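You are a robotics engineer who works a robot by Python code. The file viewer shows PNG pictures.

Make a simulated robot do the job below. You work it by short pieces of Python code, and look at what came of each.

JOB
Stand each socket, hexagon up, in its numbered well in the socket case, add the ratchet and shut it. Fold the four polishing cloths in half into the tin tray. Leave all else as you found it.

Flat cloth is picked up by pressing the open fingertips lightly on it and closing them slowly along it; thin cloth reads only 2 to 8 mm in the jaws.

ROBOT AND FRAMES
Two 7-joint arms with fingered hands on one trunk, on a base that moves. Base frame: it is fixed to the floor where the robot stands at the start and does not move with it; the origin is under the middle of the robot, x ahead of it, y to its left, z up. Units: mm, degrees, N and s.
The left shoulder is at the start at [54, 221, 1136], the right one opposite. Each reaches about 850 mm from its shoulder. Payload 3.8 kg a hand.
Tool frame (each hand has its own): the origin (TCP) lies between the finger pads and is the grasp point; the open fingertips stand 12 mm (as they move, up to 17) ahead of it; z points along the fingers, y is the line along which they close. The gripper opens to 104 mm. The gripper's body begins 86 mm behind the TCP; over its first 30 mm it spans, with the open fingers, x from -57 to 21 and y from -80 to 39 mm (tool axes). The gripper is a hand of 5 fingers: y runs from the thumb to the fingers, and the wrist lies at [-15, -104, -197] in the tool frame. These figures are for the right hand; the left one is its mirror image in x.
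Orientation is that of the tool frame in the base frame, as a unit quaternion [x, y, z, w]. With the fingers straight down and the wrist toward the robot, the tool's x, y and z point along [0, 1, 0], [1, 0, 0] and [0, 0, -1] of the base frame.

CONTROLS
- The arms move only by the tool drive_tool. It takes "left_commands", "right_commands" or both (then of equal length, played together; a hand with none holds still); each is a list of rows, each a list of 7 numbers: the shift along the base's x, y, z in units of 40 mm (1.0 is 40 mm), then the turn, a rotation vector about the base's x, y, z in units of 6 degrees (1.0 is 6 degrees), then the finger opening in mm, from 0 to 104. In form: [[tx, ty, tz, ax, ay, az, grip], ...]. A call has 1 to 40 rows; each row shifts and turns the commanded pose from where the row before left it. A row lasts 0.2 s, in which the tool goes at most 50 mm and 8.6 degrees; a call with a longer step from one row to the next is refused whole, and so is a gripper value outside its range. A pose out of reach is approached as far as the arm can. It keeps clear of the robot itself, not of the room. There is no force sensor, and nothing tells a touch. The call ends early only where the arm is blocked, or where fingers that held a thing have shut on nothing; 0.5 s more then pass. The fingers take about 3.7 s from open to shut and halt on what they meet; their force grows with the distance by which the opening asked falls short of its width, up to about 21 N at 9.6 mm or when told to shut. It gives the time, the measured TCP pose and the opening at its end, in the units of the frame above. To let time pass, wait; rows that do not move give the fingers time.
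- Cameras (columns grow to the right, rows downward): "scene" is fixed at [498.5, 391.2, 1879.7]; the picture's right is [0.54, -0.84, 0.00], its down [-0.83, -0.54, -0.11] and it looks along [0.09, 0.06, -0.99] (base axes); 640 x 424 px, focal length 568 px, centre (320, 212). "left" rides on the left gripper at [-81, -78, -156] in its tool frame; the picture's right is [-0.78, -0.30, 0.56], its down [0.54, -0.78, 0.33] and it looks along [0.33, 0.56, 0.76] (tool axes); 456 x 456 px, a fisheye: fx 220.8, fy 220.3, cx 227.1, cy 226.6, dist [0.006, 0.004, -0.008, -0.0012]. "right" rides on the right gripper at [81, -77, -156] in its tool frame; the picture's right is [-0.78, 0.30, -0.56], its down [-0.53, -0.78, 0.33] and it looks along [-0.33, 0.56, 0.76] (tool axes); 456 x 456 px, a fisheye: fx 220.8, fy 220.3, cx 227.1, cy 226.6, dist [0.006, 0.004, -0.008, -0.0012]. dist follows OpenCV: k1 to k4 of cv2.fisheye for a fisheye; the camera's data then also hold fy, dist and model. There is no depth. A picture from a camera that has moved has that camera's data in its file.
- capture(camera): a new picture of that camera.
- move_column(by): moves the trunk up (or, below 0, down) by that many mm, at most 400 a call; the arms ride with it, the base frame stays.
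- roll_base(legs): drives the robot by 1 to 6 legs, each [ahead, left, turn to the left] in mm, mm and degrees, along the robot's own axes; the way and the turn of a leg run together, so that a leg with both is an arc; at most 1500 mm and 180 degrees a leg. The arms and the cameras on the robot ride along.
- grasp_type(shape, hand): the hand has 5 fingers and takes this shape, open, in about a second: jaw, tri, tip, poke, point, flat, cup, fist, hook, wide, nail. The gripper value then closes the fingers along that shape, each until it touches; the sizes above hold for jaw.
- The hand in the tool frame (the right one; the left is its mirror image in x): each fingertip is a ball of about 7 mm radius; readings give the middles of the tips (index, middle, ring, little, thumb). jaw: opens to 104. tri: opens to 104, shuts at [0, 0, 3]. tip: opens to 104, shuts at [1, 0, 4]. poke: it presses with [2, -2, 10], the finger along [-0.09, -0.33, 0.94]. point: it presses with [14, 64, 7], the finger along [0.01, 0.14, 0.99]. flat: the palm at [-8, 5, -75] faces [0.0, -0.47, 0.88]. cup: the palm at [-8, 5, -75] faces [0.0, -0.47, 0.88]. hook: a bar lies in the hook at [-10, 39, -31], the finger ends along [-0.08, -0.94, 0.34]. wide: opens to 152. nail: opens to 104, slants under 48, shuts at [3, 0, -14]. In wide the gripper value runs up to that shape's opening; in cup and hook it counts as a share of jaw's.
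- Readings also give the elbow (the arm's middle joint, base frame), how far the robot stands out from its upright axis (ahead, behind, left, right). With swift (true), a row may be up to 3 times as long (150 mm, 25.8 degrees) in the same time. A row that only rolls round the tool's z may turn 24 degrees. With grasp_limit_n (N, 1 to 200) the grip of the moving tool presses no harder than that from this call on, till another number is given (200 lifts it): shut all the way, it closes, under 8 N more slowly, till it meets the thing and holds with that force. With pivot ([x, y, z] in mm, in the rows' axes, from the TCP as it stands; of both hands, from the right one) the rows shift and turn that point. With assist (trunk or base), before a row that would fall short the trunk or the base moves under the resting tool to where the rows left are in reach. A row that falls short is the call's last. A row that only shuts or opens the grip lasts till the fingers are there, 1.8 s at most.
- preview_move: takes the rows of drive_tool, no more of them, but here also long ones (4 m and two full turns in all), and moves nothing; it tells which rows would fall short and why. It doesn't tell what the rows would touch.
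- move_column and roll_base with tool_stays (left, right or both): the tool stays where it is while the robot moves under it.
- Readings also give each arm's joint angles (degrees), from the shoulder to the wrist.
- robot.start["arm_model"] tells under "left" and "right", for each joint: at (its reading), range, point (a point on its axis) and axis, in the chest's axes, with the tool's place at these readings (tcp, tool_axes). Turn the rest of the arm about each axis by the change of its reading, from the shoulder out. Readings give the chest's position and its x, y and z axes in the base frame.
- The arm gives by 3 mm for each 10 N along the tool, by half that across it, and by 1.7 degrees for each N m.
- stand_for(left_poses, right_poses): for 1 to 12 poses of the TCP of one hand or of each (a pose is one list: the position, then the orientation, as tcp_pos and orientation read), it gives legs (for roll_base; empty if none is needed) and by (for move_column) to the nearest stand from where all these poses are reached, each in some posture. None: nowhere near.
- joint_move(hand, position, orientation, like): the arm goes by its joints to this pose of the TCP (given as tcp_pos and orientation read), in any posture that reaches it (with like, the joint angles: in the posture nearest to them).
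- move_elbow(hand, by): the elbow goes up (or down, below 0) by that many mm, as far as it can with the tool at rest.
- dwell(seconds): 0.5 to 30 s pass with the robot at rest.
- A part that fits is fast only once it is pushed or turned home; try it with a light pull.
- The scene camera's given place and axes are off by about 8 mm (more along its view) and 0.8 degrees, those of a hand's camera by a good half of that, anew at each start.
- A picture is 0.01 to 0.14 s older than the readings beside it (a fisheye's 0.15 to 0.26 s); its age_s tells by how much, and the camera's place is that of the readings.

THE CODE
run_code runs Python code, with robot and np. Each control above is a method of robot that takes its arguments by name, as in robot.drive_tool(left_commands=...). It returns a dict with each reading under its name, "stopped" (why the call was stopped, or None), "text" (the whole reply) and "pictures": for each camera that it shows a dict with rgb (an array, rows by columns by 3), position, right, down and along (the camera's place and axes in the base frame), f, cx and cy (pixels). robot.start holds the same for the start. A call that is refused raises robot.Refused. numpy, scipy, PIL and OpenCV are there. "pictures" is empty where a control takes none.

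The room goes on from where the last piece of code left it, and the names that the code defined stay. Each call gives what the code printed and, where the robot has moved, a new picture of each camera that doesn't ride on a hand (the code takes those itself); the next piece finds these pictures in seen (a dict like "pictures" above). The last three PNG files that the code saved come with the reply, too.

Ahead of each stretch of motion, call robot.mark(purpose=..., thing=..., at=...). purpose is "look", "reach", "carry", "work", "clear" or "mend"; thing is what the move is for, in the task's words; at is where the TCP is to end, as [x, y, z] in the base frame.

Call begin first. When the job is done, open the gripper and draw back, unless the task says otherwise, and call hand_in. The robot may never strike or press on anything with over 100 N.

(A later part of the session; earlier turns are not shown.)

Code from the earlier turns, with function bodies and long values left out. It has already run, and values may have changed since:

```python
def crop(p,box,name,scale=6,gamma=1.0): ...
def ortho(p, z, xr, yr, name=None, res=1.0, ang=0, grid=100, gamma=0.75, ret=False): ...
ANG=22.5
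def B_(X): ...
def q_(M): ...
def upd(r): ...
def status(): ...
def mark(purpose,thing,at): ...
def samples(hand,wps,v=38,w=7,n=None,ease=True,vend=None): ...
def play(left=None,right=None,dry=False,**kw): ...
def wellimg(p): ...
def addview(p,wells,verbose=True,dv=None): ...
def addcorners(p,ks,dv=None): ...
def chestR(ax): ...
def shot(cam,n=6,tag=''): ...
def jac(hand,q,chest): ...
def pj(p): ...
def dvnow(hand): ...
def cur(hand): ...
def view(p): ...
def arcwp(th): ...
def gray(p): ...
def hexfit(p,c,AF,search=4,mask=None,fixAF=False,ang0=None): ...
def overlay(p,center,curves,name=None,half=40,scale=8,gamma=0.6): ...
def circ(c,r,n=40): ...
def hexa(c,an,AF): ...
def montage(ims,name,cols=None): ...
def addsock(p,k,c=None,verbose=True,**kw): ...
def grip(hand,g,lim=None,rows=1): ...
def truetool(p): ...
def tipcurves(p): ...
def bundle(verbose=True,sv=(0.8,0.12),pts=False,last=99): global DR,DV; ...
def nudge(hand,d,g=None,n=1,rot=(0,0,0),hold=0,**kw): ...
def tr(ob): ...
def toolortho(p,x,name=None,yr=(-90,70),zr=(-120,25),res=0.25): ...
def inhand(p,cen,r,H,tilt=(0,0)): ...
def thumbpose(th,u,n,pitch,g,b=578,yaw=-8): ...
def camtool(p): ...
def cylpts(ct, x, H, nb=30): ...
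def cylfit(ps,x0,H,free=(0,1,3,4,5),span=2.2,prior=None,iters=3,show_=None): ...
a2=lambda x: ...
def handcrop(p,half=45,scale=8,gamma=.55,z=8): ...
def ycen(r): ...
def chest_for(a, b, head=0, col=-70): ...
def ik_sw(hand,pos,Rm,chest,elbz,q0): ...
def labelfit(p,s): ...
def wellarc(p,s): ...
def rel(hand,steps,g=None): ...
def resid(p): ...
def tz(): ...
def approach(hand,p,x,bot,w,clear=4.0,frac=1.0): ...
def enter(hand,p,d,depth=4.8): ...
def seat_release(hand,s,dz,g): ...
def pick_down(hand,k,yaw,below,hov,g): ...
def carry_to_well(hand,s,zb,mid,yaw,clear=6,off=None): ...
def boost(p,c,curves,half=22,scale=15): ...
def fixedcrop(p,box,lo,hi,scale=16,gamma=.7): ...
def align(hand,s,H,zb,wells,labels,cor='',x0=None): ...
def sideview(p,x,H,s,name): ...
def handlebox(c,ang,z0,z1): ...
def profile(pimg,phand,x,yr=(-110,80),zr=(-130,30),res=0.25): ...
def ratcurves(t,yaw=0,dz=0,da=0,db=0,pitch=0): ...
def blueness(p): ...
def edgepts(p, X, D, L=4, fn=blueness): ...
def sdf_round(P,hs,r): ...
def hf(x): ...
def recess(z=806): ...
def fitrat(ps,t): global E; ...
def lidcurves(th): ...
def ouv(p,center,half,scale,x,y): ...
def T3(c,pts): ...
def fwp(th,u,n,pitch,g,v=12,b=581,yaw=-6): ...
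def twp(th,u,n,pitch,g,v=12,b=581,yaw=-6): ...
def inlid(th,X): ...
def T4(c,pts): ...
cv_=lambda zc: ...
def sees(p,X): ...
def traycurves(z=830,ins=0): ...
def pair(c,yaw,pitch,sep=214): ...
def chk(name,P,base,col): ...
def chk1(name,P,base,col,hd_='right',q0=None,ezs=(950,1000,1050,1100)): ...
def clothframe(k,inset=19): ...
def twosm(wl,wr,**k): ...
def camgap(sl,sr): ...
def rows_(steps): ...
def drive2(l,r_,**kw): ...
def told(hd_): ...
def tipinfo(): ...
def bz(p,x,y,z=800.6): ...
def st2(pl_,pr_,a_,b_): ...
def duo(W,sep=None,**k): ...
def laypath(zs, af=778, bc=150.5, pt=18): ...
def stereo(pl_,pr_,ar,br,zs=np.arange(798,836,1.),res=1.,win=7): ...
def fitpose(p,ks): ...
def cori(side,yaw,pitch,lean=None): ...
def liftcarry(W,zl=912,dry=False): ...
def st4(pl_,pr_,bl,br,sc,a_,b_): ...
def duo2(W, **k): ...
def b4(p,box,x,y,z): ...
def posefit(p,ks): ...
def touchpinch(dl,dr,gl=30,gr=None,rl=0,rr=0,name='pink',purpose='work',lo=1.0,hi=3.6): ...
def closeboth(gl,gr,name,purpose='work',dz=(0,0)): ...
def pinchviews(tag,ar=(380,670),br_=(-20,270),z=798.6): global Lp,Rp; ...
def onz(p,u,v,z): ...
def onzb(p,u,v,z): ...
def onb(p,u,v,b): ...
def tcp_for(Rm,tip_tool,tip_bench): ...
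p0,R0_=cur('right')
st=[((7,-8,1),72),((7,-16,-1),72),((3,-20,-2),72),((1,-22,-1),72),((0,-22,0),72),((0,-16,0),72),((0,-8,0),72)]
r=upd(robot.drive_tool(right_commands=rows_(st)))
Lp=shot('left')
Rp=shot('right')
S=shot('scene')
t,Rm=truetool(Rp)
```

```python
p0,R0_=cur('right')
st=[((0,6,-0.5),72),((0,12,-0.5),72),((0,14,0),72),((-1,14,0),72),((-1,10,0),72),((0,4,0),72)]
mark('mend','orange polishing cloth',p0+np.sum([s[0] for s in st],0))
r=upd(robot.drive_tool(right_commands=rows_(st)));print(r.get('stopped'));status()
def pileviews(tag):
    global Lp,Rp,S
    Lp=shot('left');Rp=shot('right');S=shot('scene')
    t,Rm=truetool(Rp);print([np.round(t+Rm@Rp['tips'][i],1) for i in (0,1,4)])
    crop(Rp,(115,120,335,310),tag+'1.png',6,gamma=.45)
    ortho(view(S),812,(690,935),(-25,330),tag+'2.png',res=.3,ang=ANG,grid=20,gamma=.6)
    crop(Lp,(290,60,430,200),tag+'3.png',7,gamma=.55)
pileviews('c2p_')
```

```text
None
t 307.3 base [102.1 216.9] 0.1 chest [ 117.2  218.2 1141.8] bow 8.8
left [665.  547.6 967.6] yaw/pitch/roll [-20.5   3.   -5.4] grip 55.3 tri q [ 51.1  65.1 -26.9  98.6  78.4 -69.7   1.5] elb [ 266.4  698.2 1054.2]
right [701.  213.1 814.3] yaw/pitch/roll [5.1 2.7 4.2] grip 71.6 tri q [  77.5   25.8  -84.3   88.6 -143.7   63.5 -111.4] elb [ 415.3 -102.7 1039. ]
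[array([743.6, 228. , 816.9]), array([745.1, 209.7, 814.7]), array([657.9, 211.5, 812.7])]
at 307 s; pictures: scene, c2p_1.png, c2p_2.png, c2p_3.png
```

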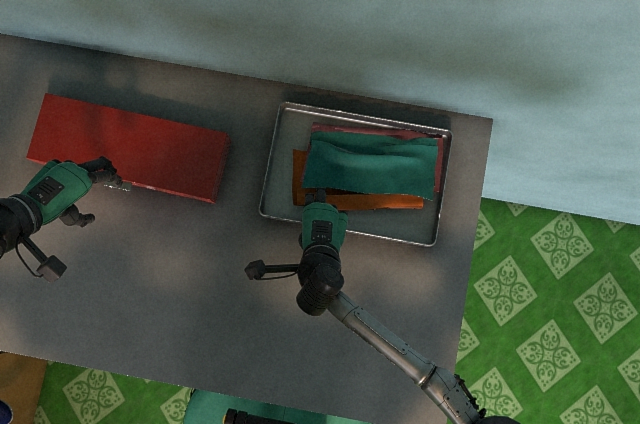

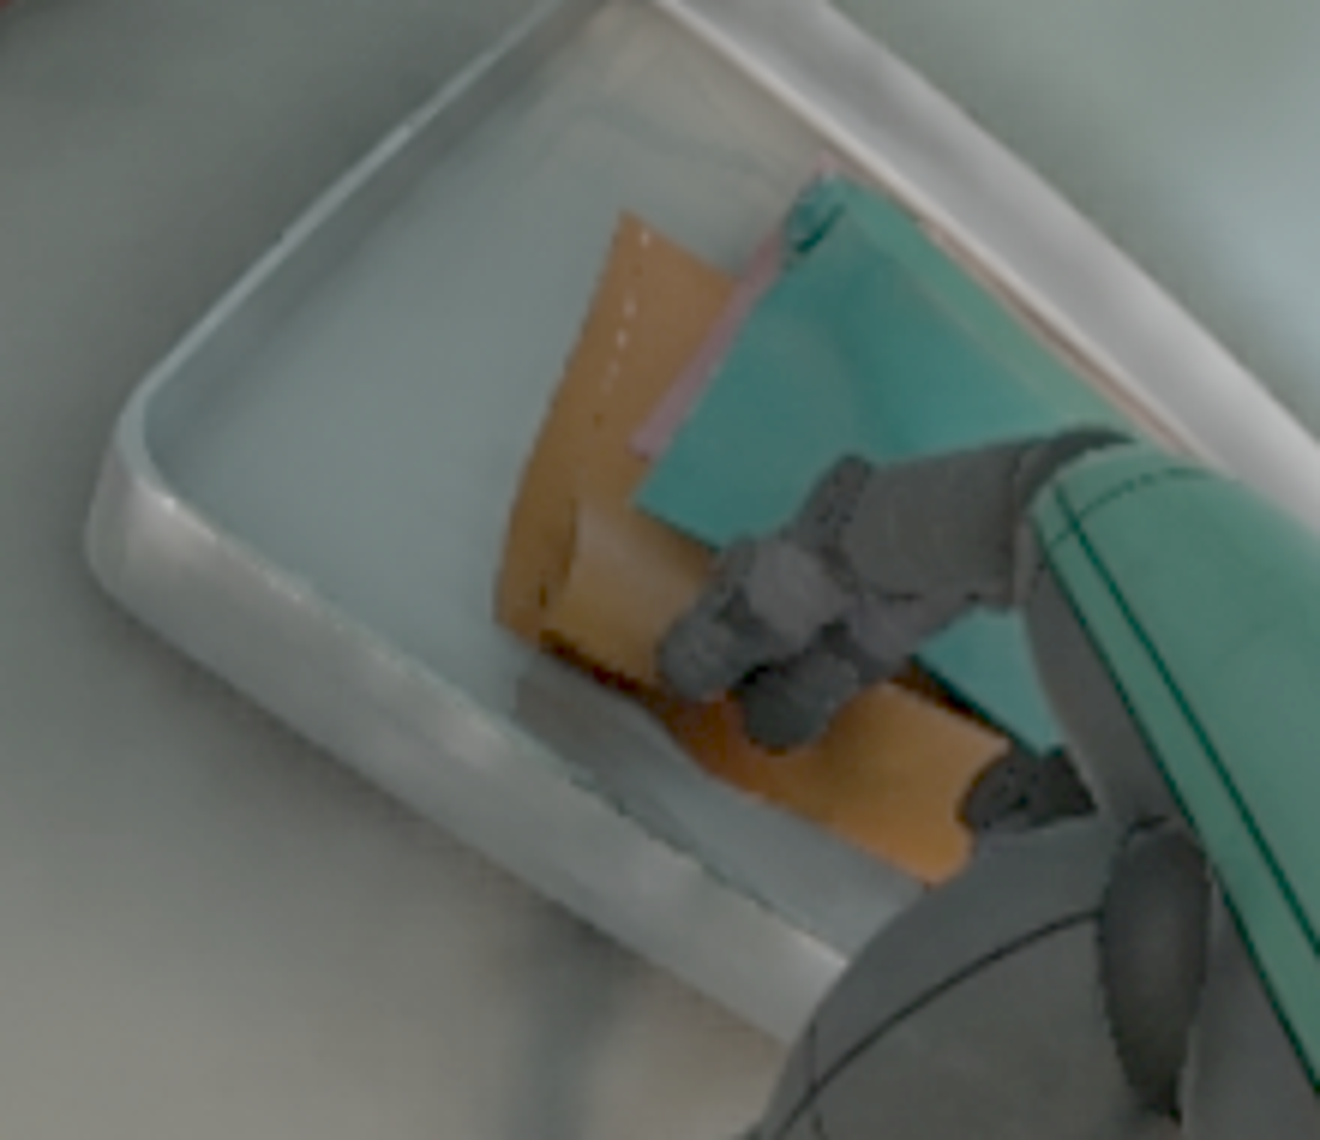

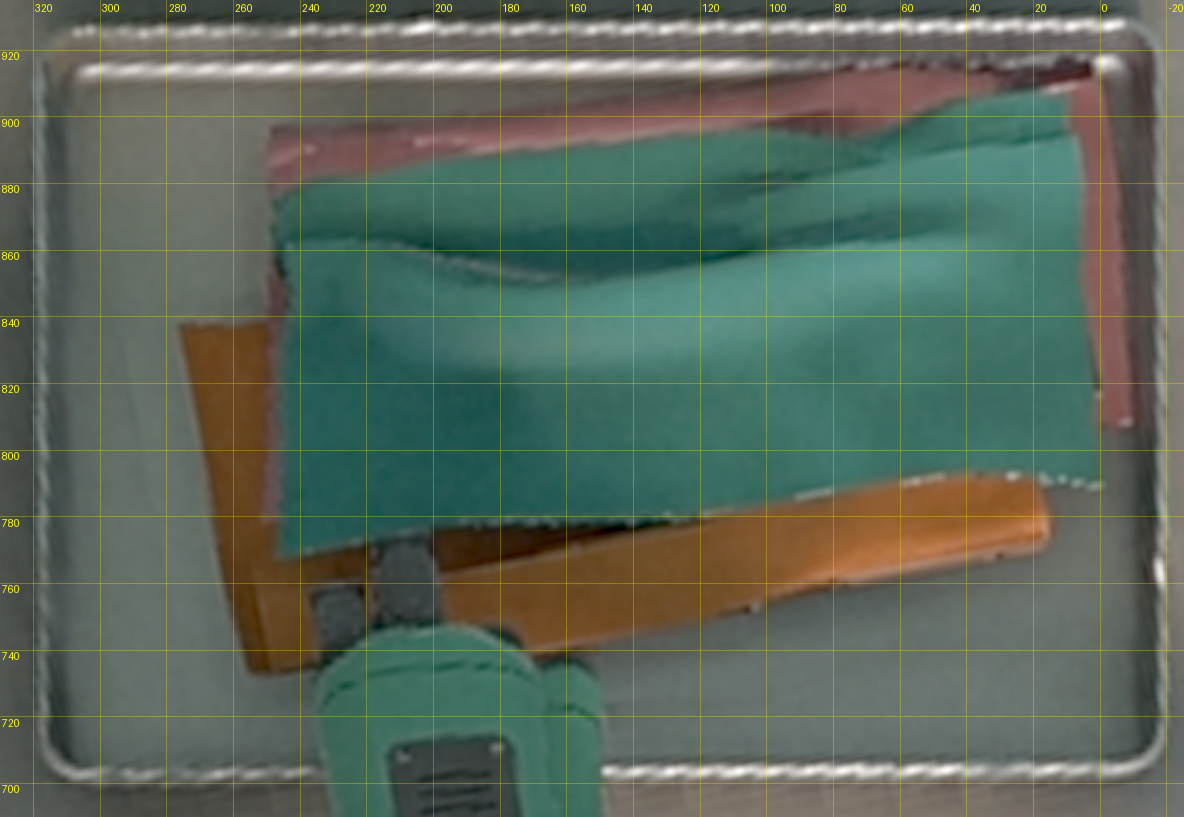

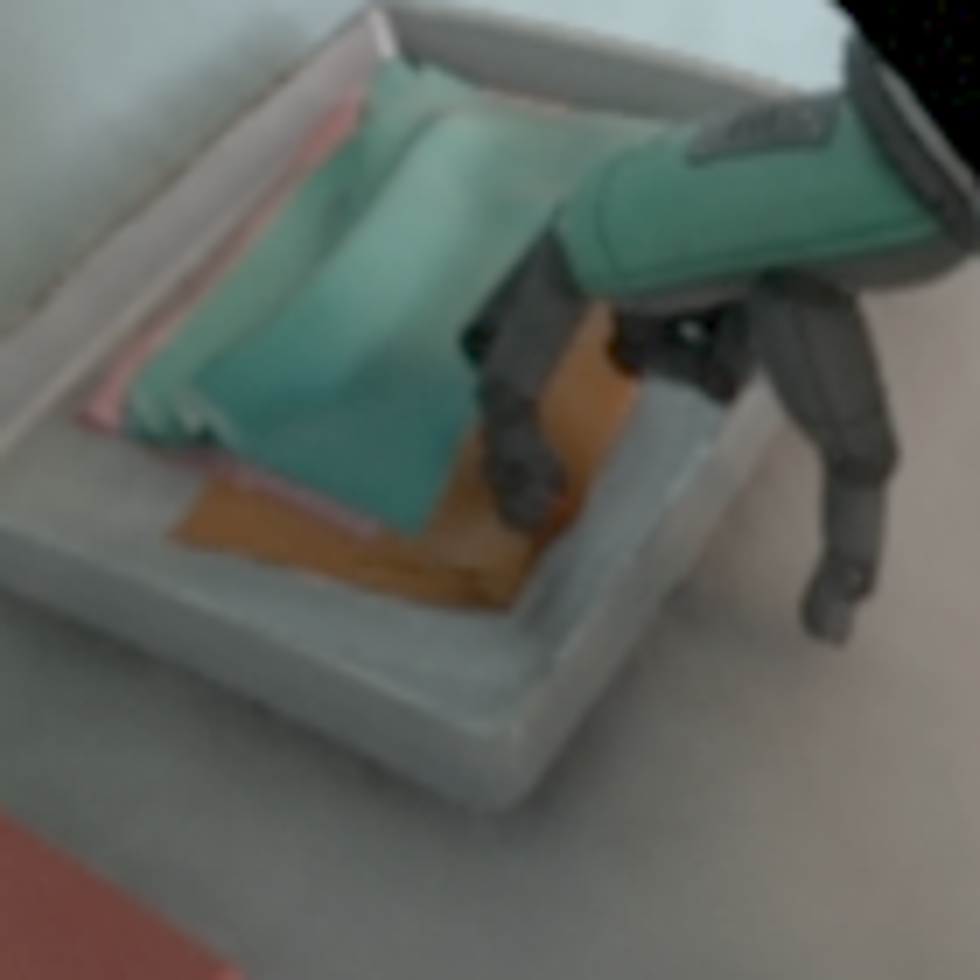

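```python
p0,R0_=cur('right')
st=[((-1,5,0),72),((-2,10,0),72),((-2,10,0),72),((-2,7,0),72),((-1,2,0),72)]
mark('mend','orange polishing cloth',p0+np.sum([s[0] for s in st],0))
r=upd(robot.drive_tool(right_commands=rows_(st)));print(r.get('stopped'));status()
pileviews('c2q_')
```

```text
None
t 308.7 base [102.1 216.9] 0.1 chest [ 117.2  218.2 1141.8] bow 8.8
left [665.  547.6 967.6] yaw/pitch/roll [-20.5   3.   -5.4] grip 55.3 tri q [ 51.1  65.1 -26.9  98.6  78.4 -69.7   1.5] elb [ 266.4  698.2 1054.2]
right [692.5 246.7 814.4] yaw/pitch/roll [5.1 2.8 4.2] grip 71.6 tri q [  77.6   20.9  -84.9   86.8 -145.1   65.7 -108.8] elb [ 421.8  -79.2 1036. ]
[array([735.1, 261.5, 816.9]), array([736.6, 243.3, 814.7]), array([649.4, 245. , 812.7])]
at 309 s; pictures: scene, c2q_1.png, c2q_2.png, c2q_3.png
```

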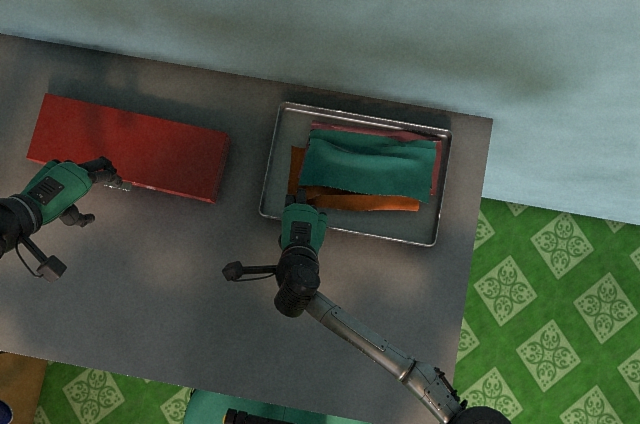

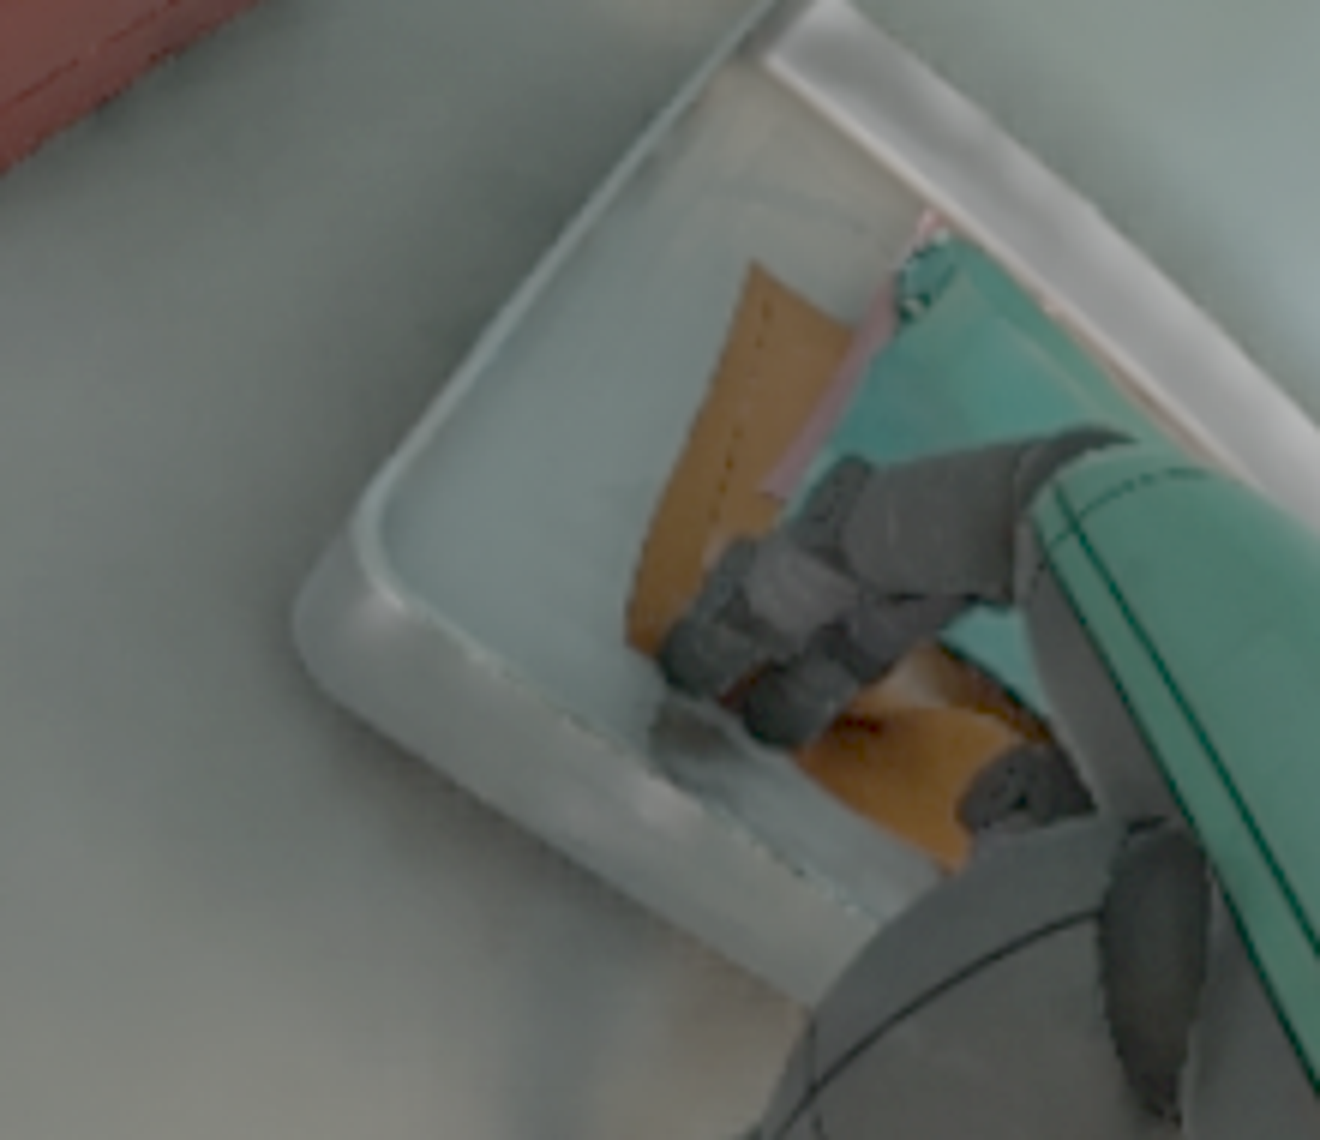

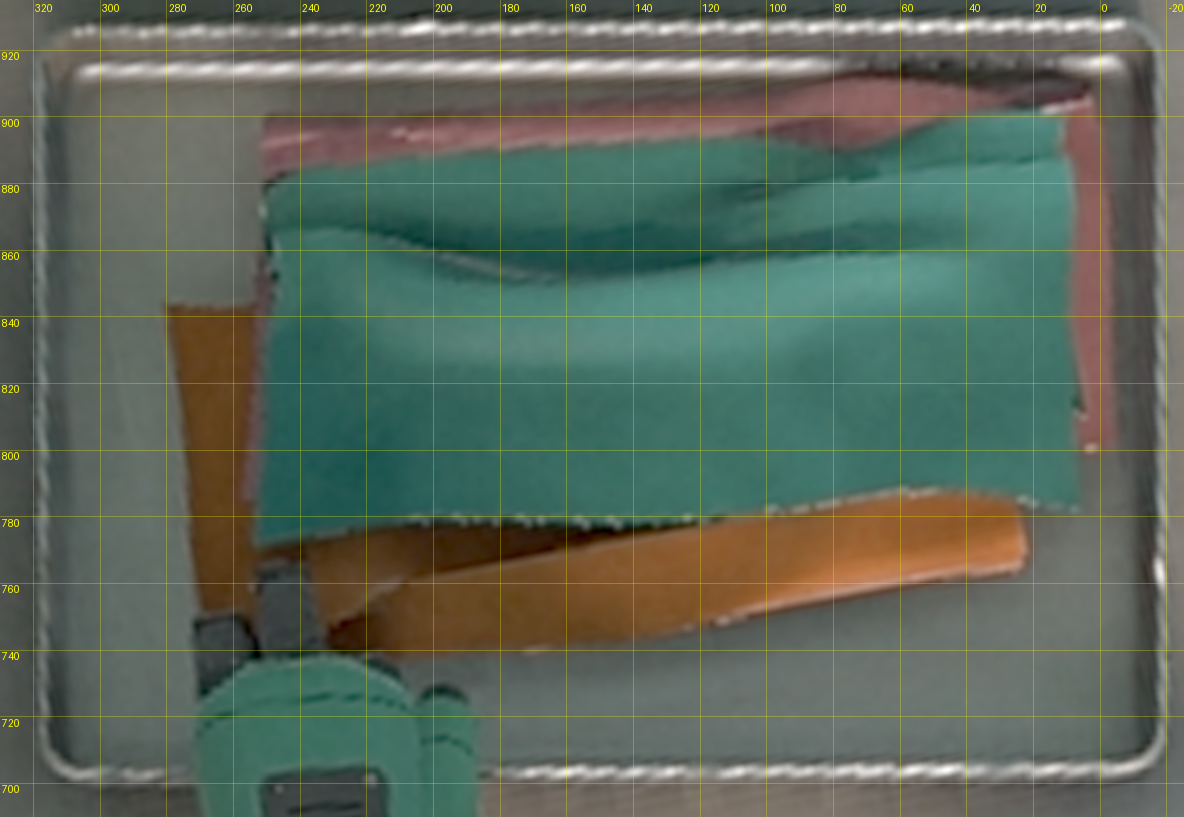

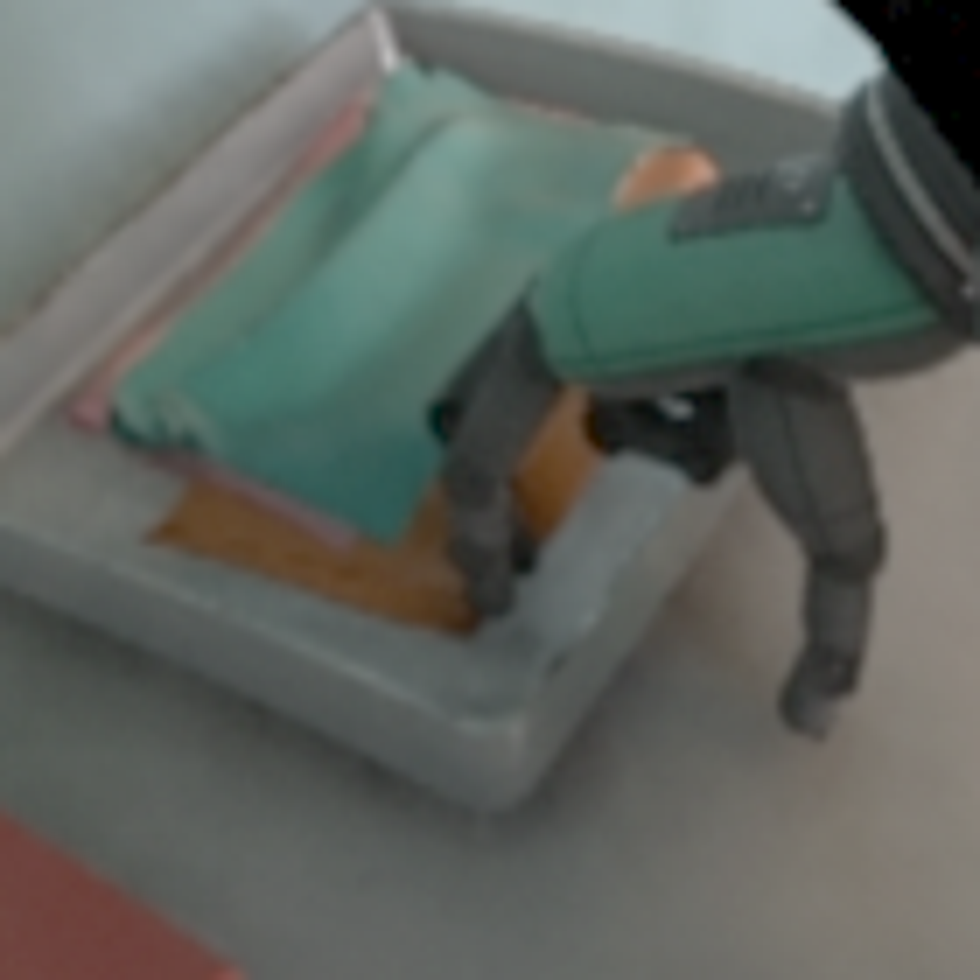

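```python
status()
p0,R0_=cur('right')
st=[((-1,0,5),72),((-2,0,12),72),((-3,0,20),72),((-3,0,16),72),((-1,0,6),72)]
mark('clear','orange polishing cloth',p0+np.sum([s[0] for s in st],0))
r=upd(robot.drive_tool(right_commands=rows_(st)));print(r.get('stopped'));status()
pileviews('c2r_')
```

```text
t 308.7 base [102.1 216.9] 0.1 chest [ 117.2  218.2 1141.8] bow 8.8
left [665.  547.6 967.6] yaw/pitch/roll [-20.5   3.   -5.4] grip 55.3 tri q [ 51.1  65.1 -26.9  98.6  78.4 -69.7   1.5] elb [ 266.4  698.2 1054.2]
right [692.5 246.7 814.4] yaw/pitch/roll [5.1 2.8 4.2] grip 71.6 tri q [  77.6   20.9  -84.9   86.8 -145.1   65.7 -108.8] elb [ 421.8  -79.2 1036. ]
None
t 310.0 base [102.1 216.9] 0.1 chest [ 117.1  218.2 1141.8] bow 8.8
left [664.9 547.5 967.6] yaw/pitch/roll [-20.5   3.   -5.4] grip 55.3 tri q [ 51.1  65.1 -26.9  98.6  78.4 -69.7   1.5] elb [ 266.4  698.2 1054.2]
right [682.5 246.7 873.6] yaw/pitch/roll [5.  2.8 4.2] grip 71.6 tri q [  81.4   22.7  -81.    93.1 -141.1   72.7 -110.1] elb [ 425.6  -87.8 1056.1]
[array([724.6, 261.4, 876. ]), array([726. , 243.2, 873.8]), array([638.9, 245. , 871.8])]
at 310 s; pictures: scene, c2r_1.png, c2r_2.png, c2r_3.png
```

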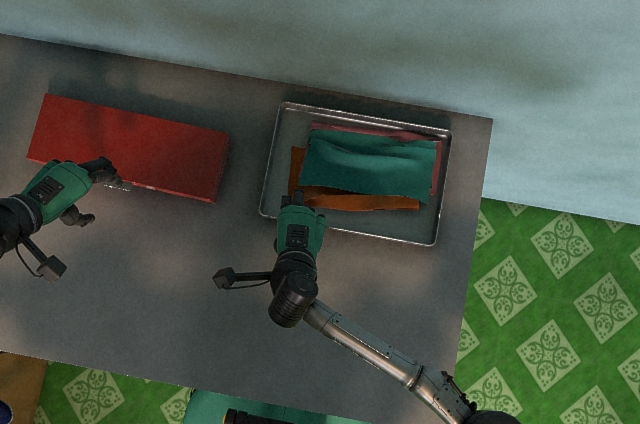

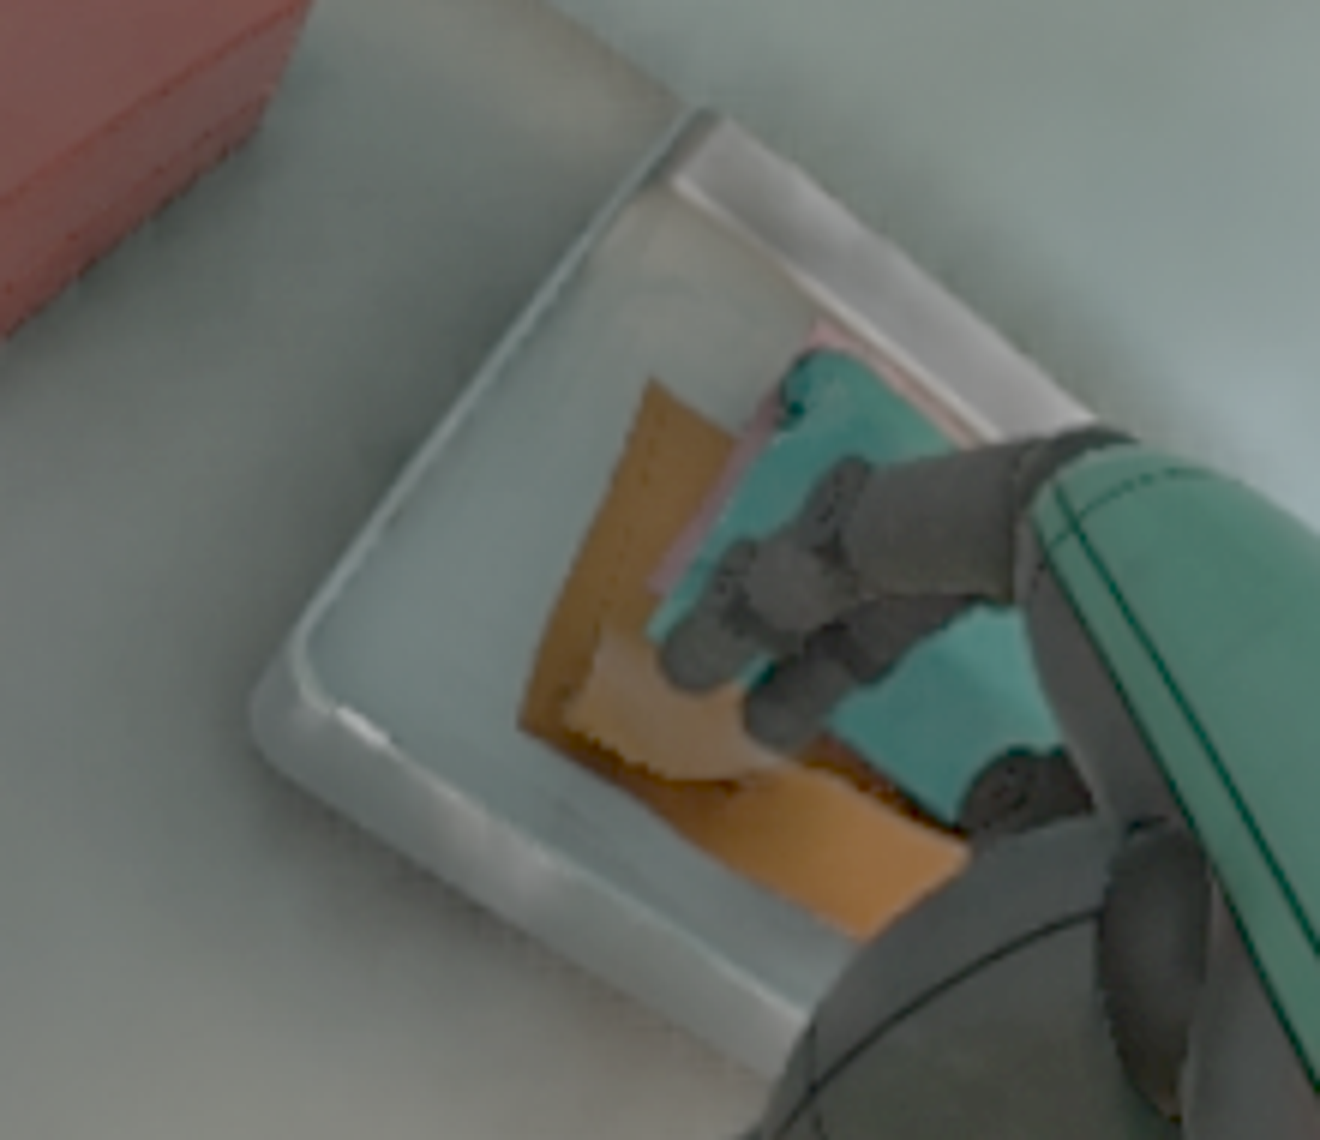

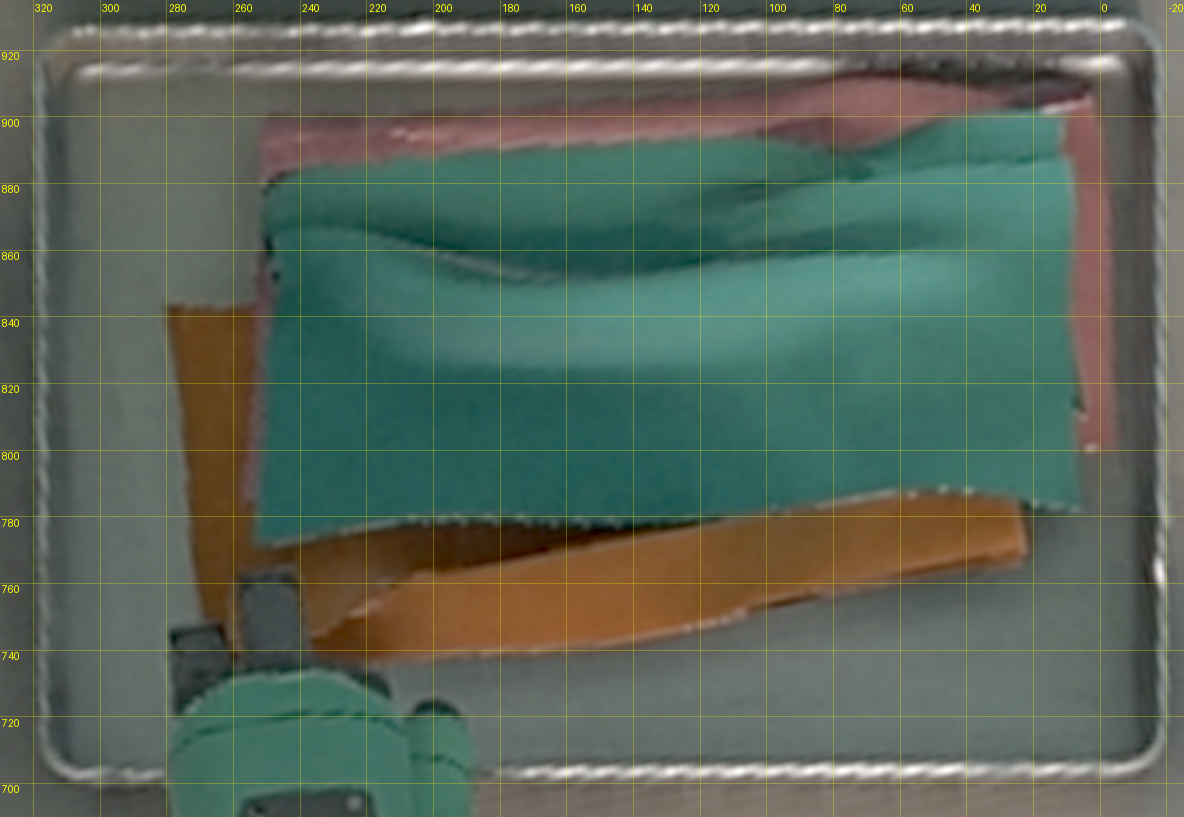

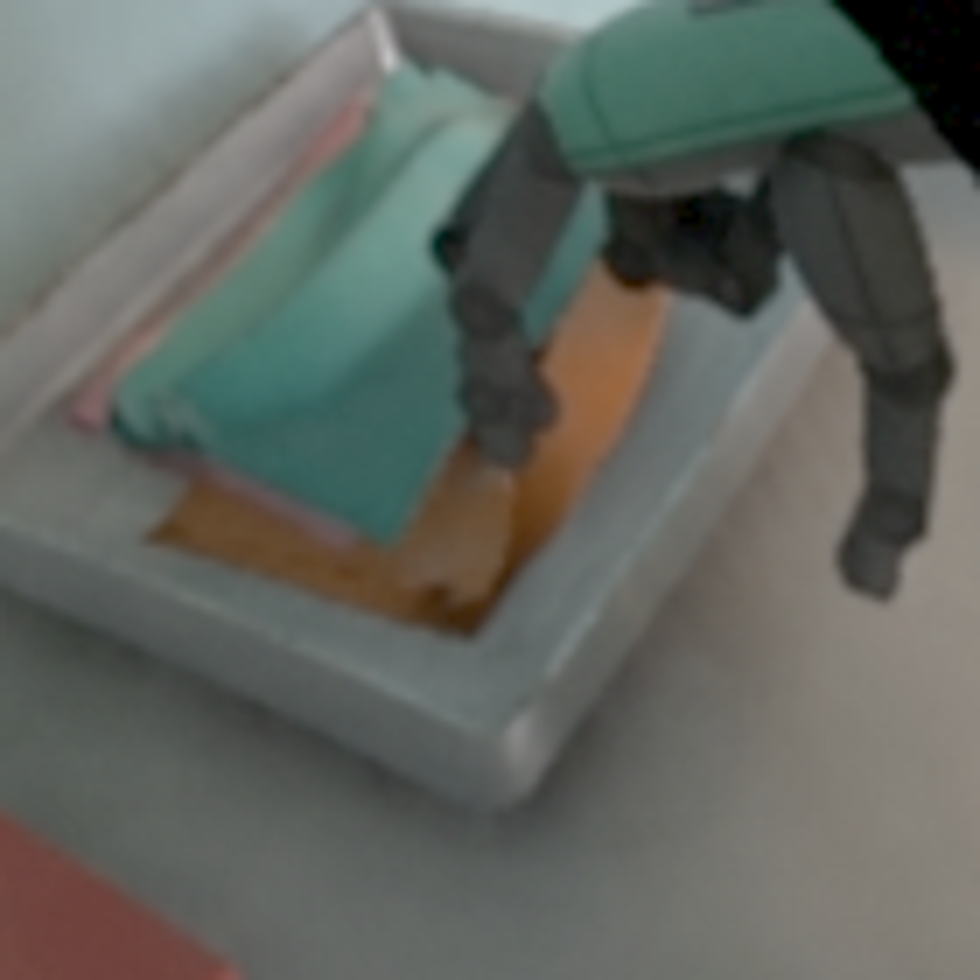

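```python
Rr=cori('right',2,2)
G=86
mid=[-8.9,49.8,4.6]
T1=tcp_for(Rr,mid,[777,50,846]);print(T1)
wr=[([705,150,876],cori('right',4,2),G,34),(T1,Rr,G,24)]
sr=samples('right',wr)
mark('mend','orange polishing cloth',T1)
if play(None,sr,dry=True):
    play(None,sr);status()
    Lp=shot('left');Rp=shot('right');S=shot('scene')
    t,Rm=truetool(Rp);print([np.round(t+Rm@Rp['tips'][i],1) for i in (0,1,4)],B_(np.array(view(Rp)['position'])))
    crop(Rp,(115,120,335,310),'c2s_1.png',6,gamma=.45)
    montage([ortho(view(Rp),z,(720,830),(0,220),None,res=.25,ang=ANG,grid=20,gamma=.6) for z in (805,820)],'c2s_2.png',cols=1)
    crop(Lp,(310,40,430,170),'c2s_3.png',8,gamma=.55)
```

```text
[726.8  56.8 849.5]
9 rows: ['every row is in reach']
["right joints allow a turn about the tool's z of: [120.0, -30.0]"]
t 312.4 base [102.1 216.9] 0.1 chest [ 117.2  218.3 1141.8] bow 8.8
left [665.  547.6 967.6] yaw/pitch/roll [-20.5   3.   -5.4] grip 55.3 tri q [ 51.1  65.1 -26.9  98.6  78.4 -69.7   1.5] elb [ 266.4  698.2 1054.2]
right [726.9  55.4 846.1] yaw/pitch/roll [2.  1.7 4.1] grip 85.9 tri q [  78.3   45.9  -78.7   92.7 -131.9   58.1 -126. ] elb [ 368.8 -191.5 1063.1]
[array([777.4,  68.4, 848.9]), array([778.6,  49.9, 846.9]), array([676.8,  55.7, 845.2])] [ 647.1  125.5 1008. ]
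at 312 s; pictures: scene, c2s_1.png, c2s_2.png, c2s_3.png
```

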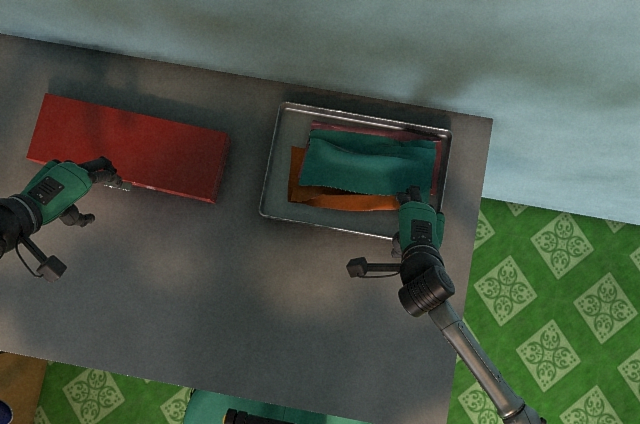

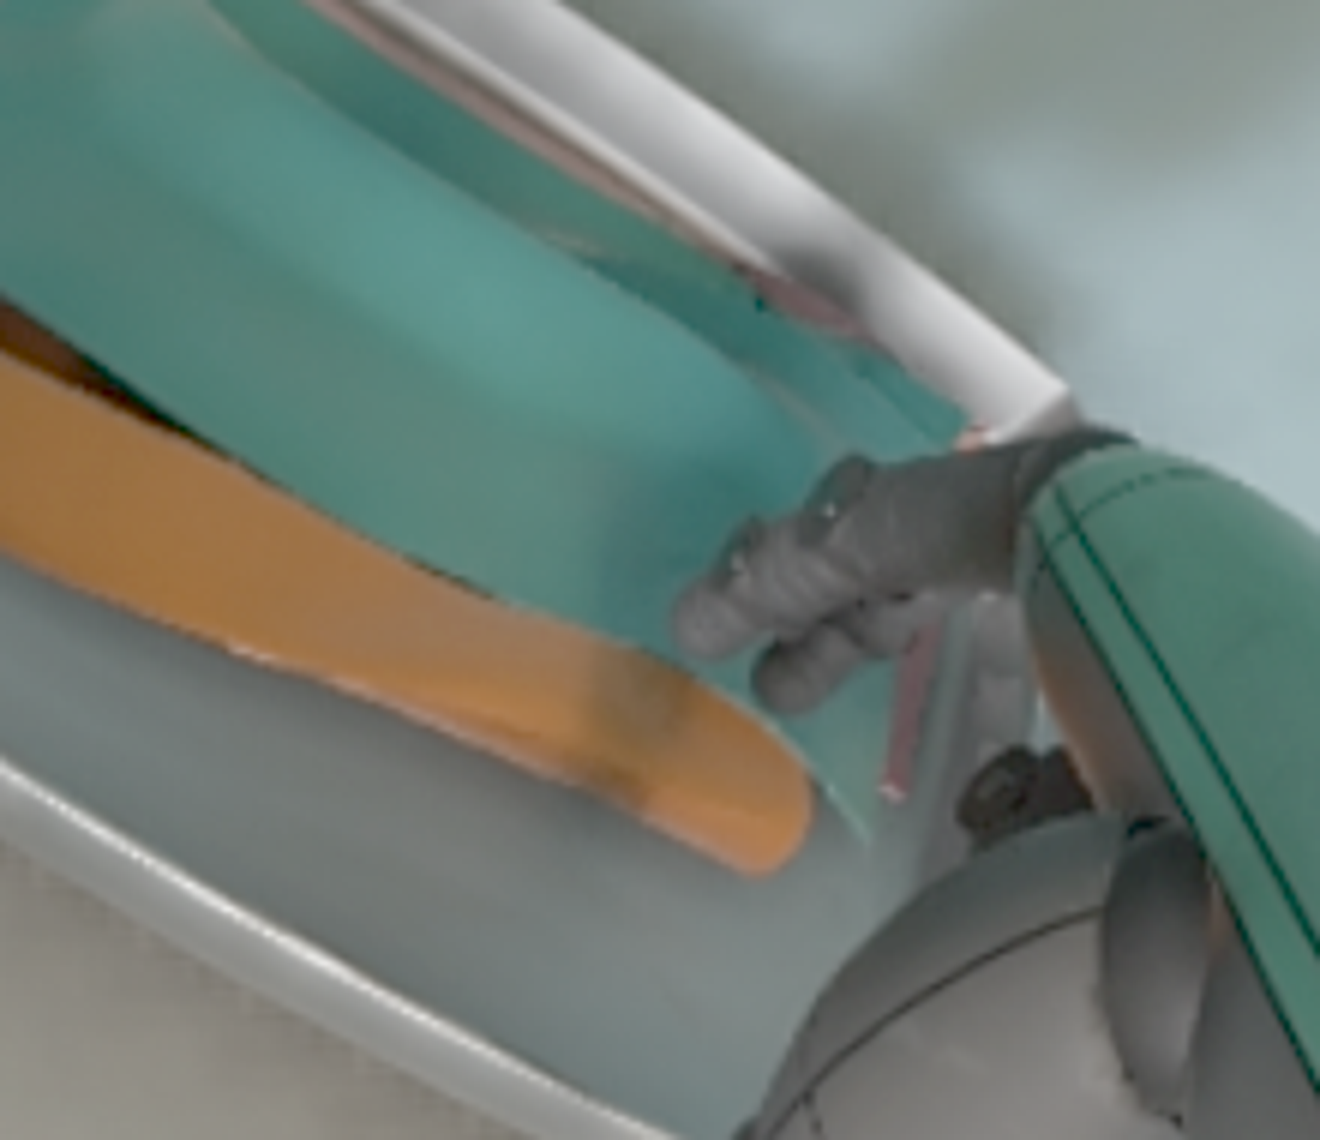

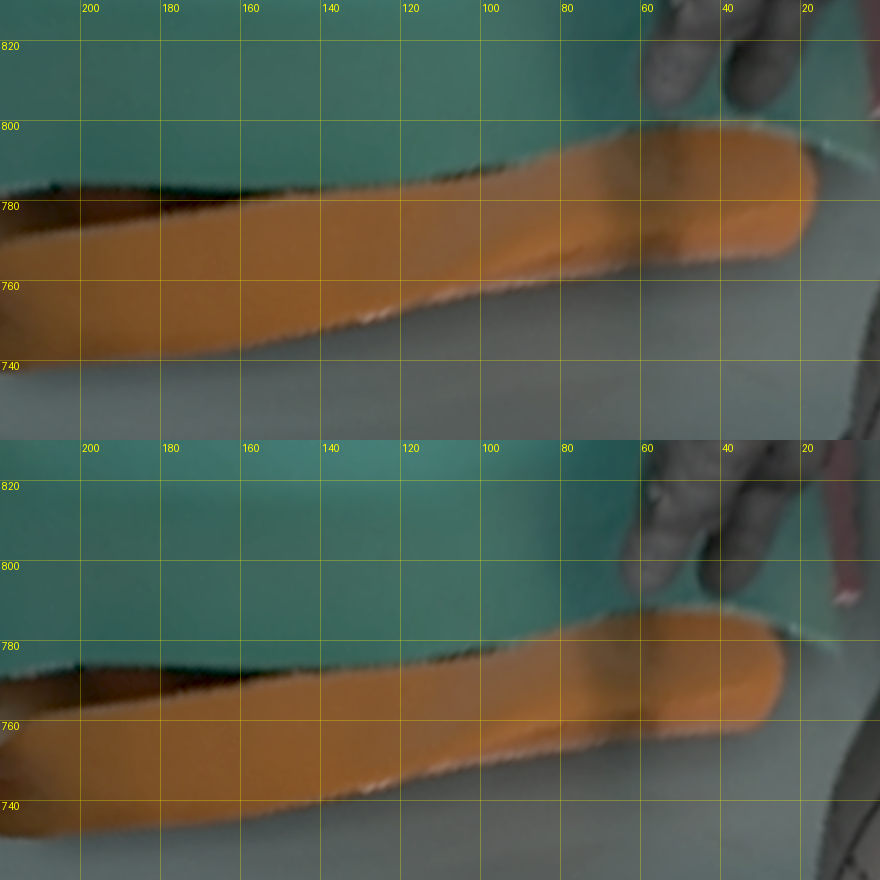

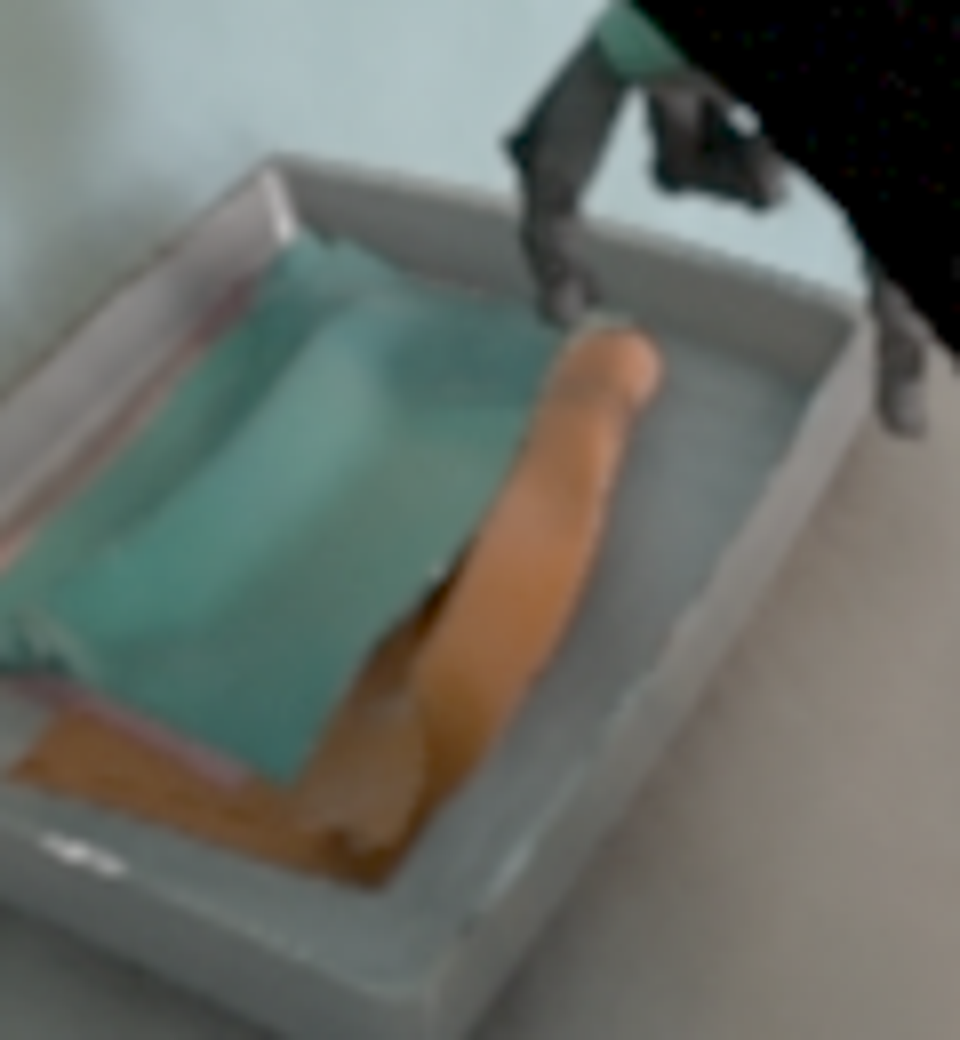

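```python
p0,R0_=cur('right')
st=[((0,0,-9),86),((0,0,-9),86),((-1,0,-4.5),86),((-6,0,-1.5),86),((-8,0,-1),86),((-8,0,-1),86),((-6,0,0),86),((-3,0,0),86)]
mark('mend','orange polishing cloth',p0+np.sum([s[0] for s in st],0))
r=upd(robot.drive_tool(right_commands=rows_(st)));print(r.get('stopped'));status()
pileviews('c2t_');crop(Lp,(310,40,430,170),'c2t_3.png',8,gamma=.55)
```

```text
None
t 314.2 base [102.1 216.9] 0.1 chest [ 117.1  218.2 1141.8] bow 8.8
left [664.9 547.5 967.6] yaw/pitch/roll [-20.5   3.   -5.4] grip 55.3 tri q [ 51.1  65.1 -26.9  98.6  78.4 -69.7   1.5] elb [ 266.4  698.2 1054.2]
right [694.9  55.2 819.7] yaw/pitch/roll [2.  1.8 4.2] grip 85.9 tri q [  74.6   49.6  -79.9   99.5 -137.    57.2 -120.7] elb [ 351.7 -206.3 1053.8]
[array([745.4,  68. , 822.4]), array([746.6,  49.6, 820.3]), array([644.8,  55.4, 818.5])]
at 314 s; pictures: scene, c2t_1.png, c2t_2.png, c2t_3.png
```

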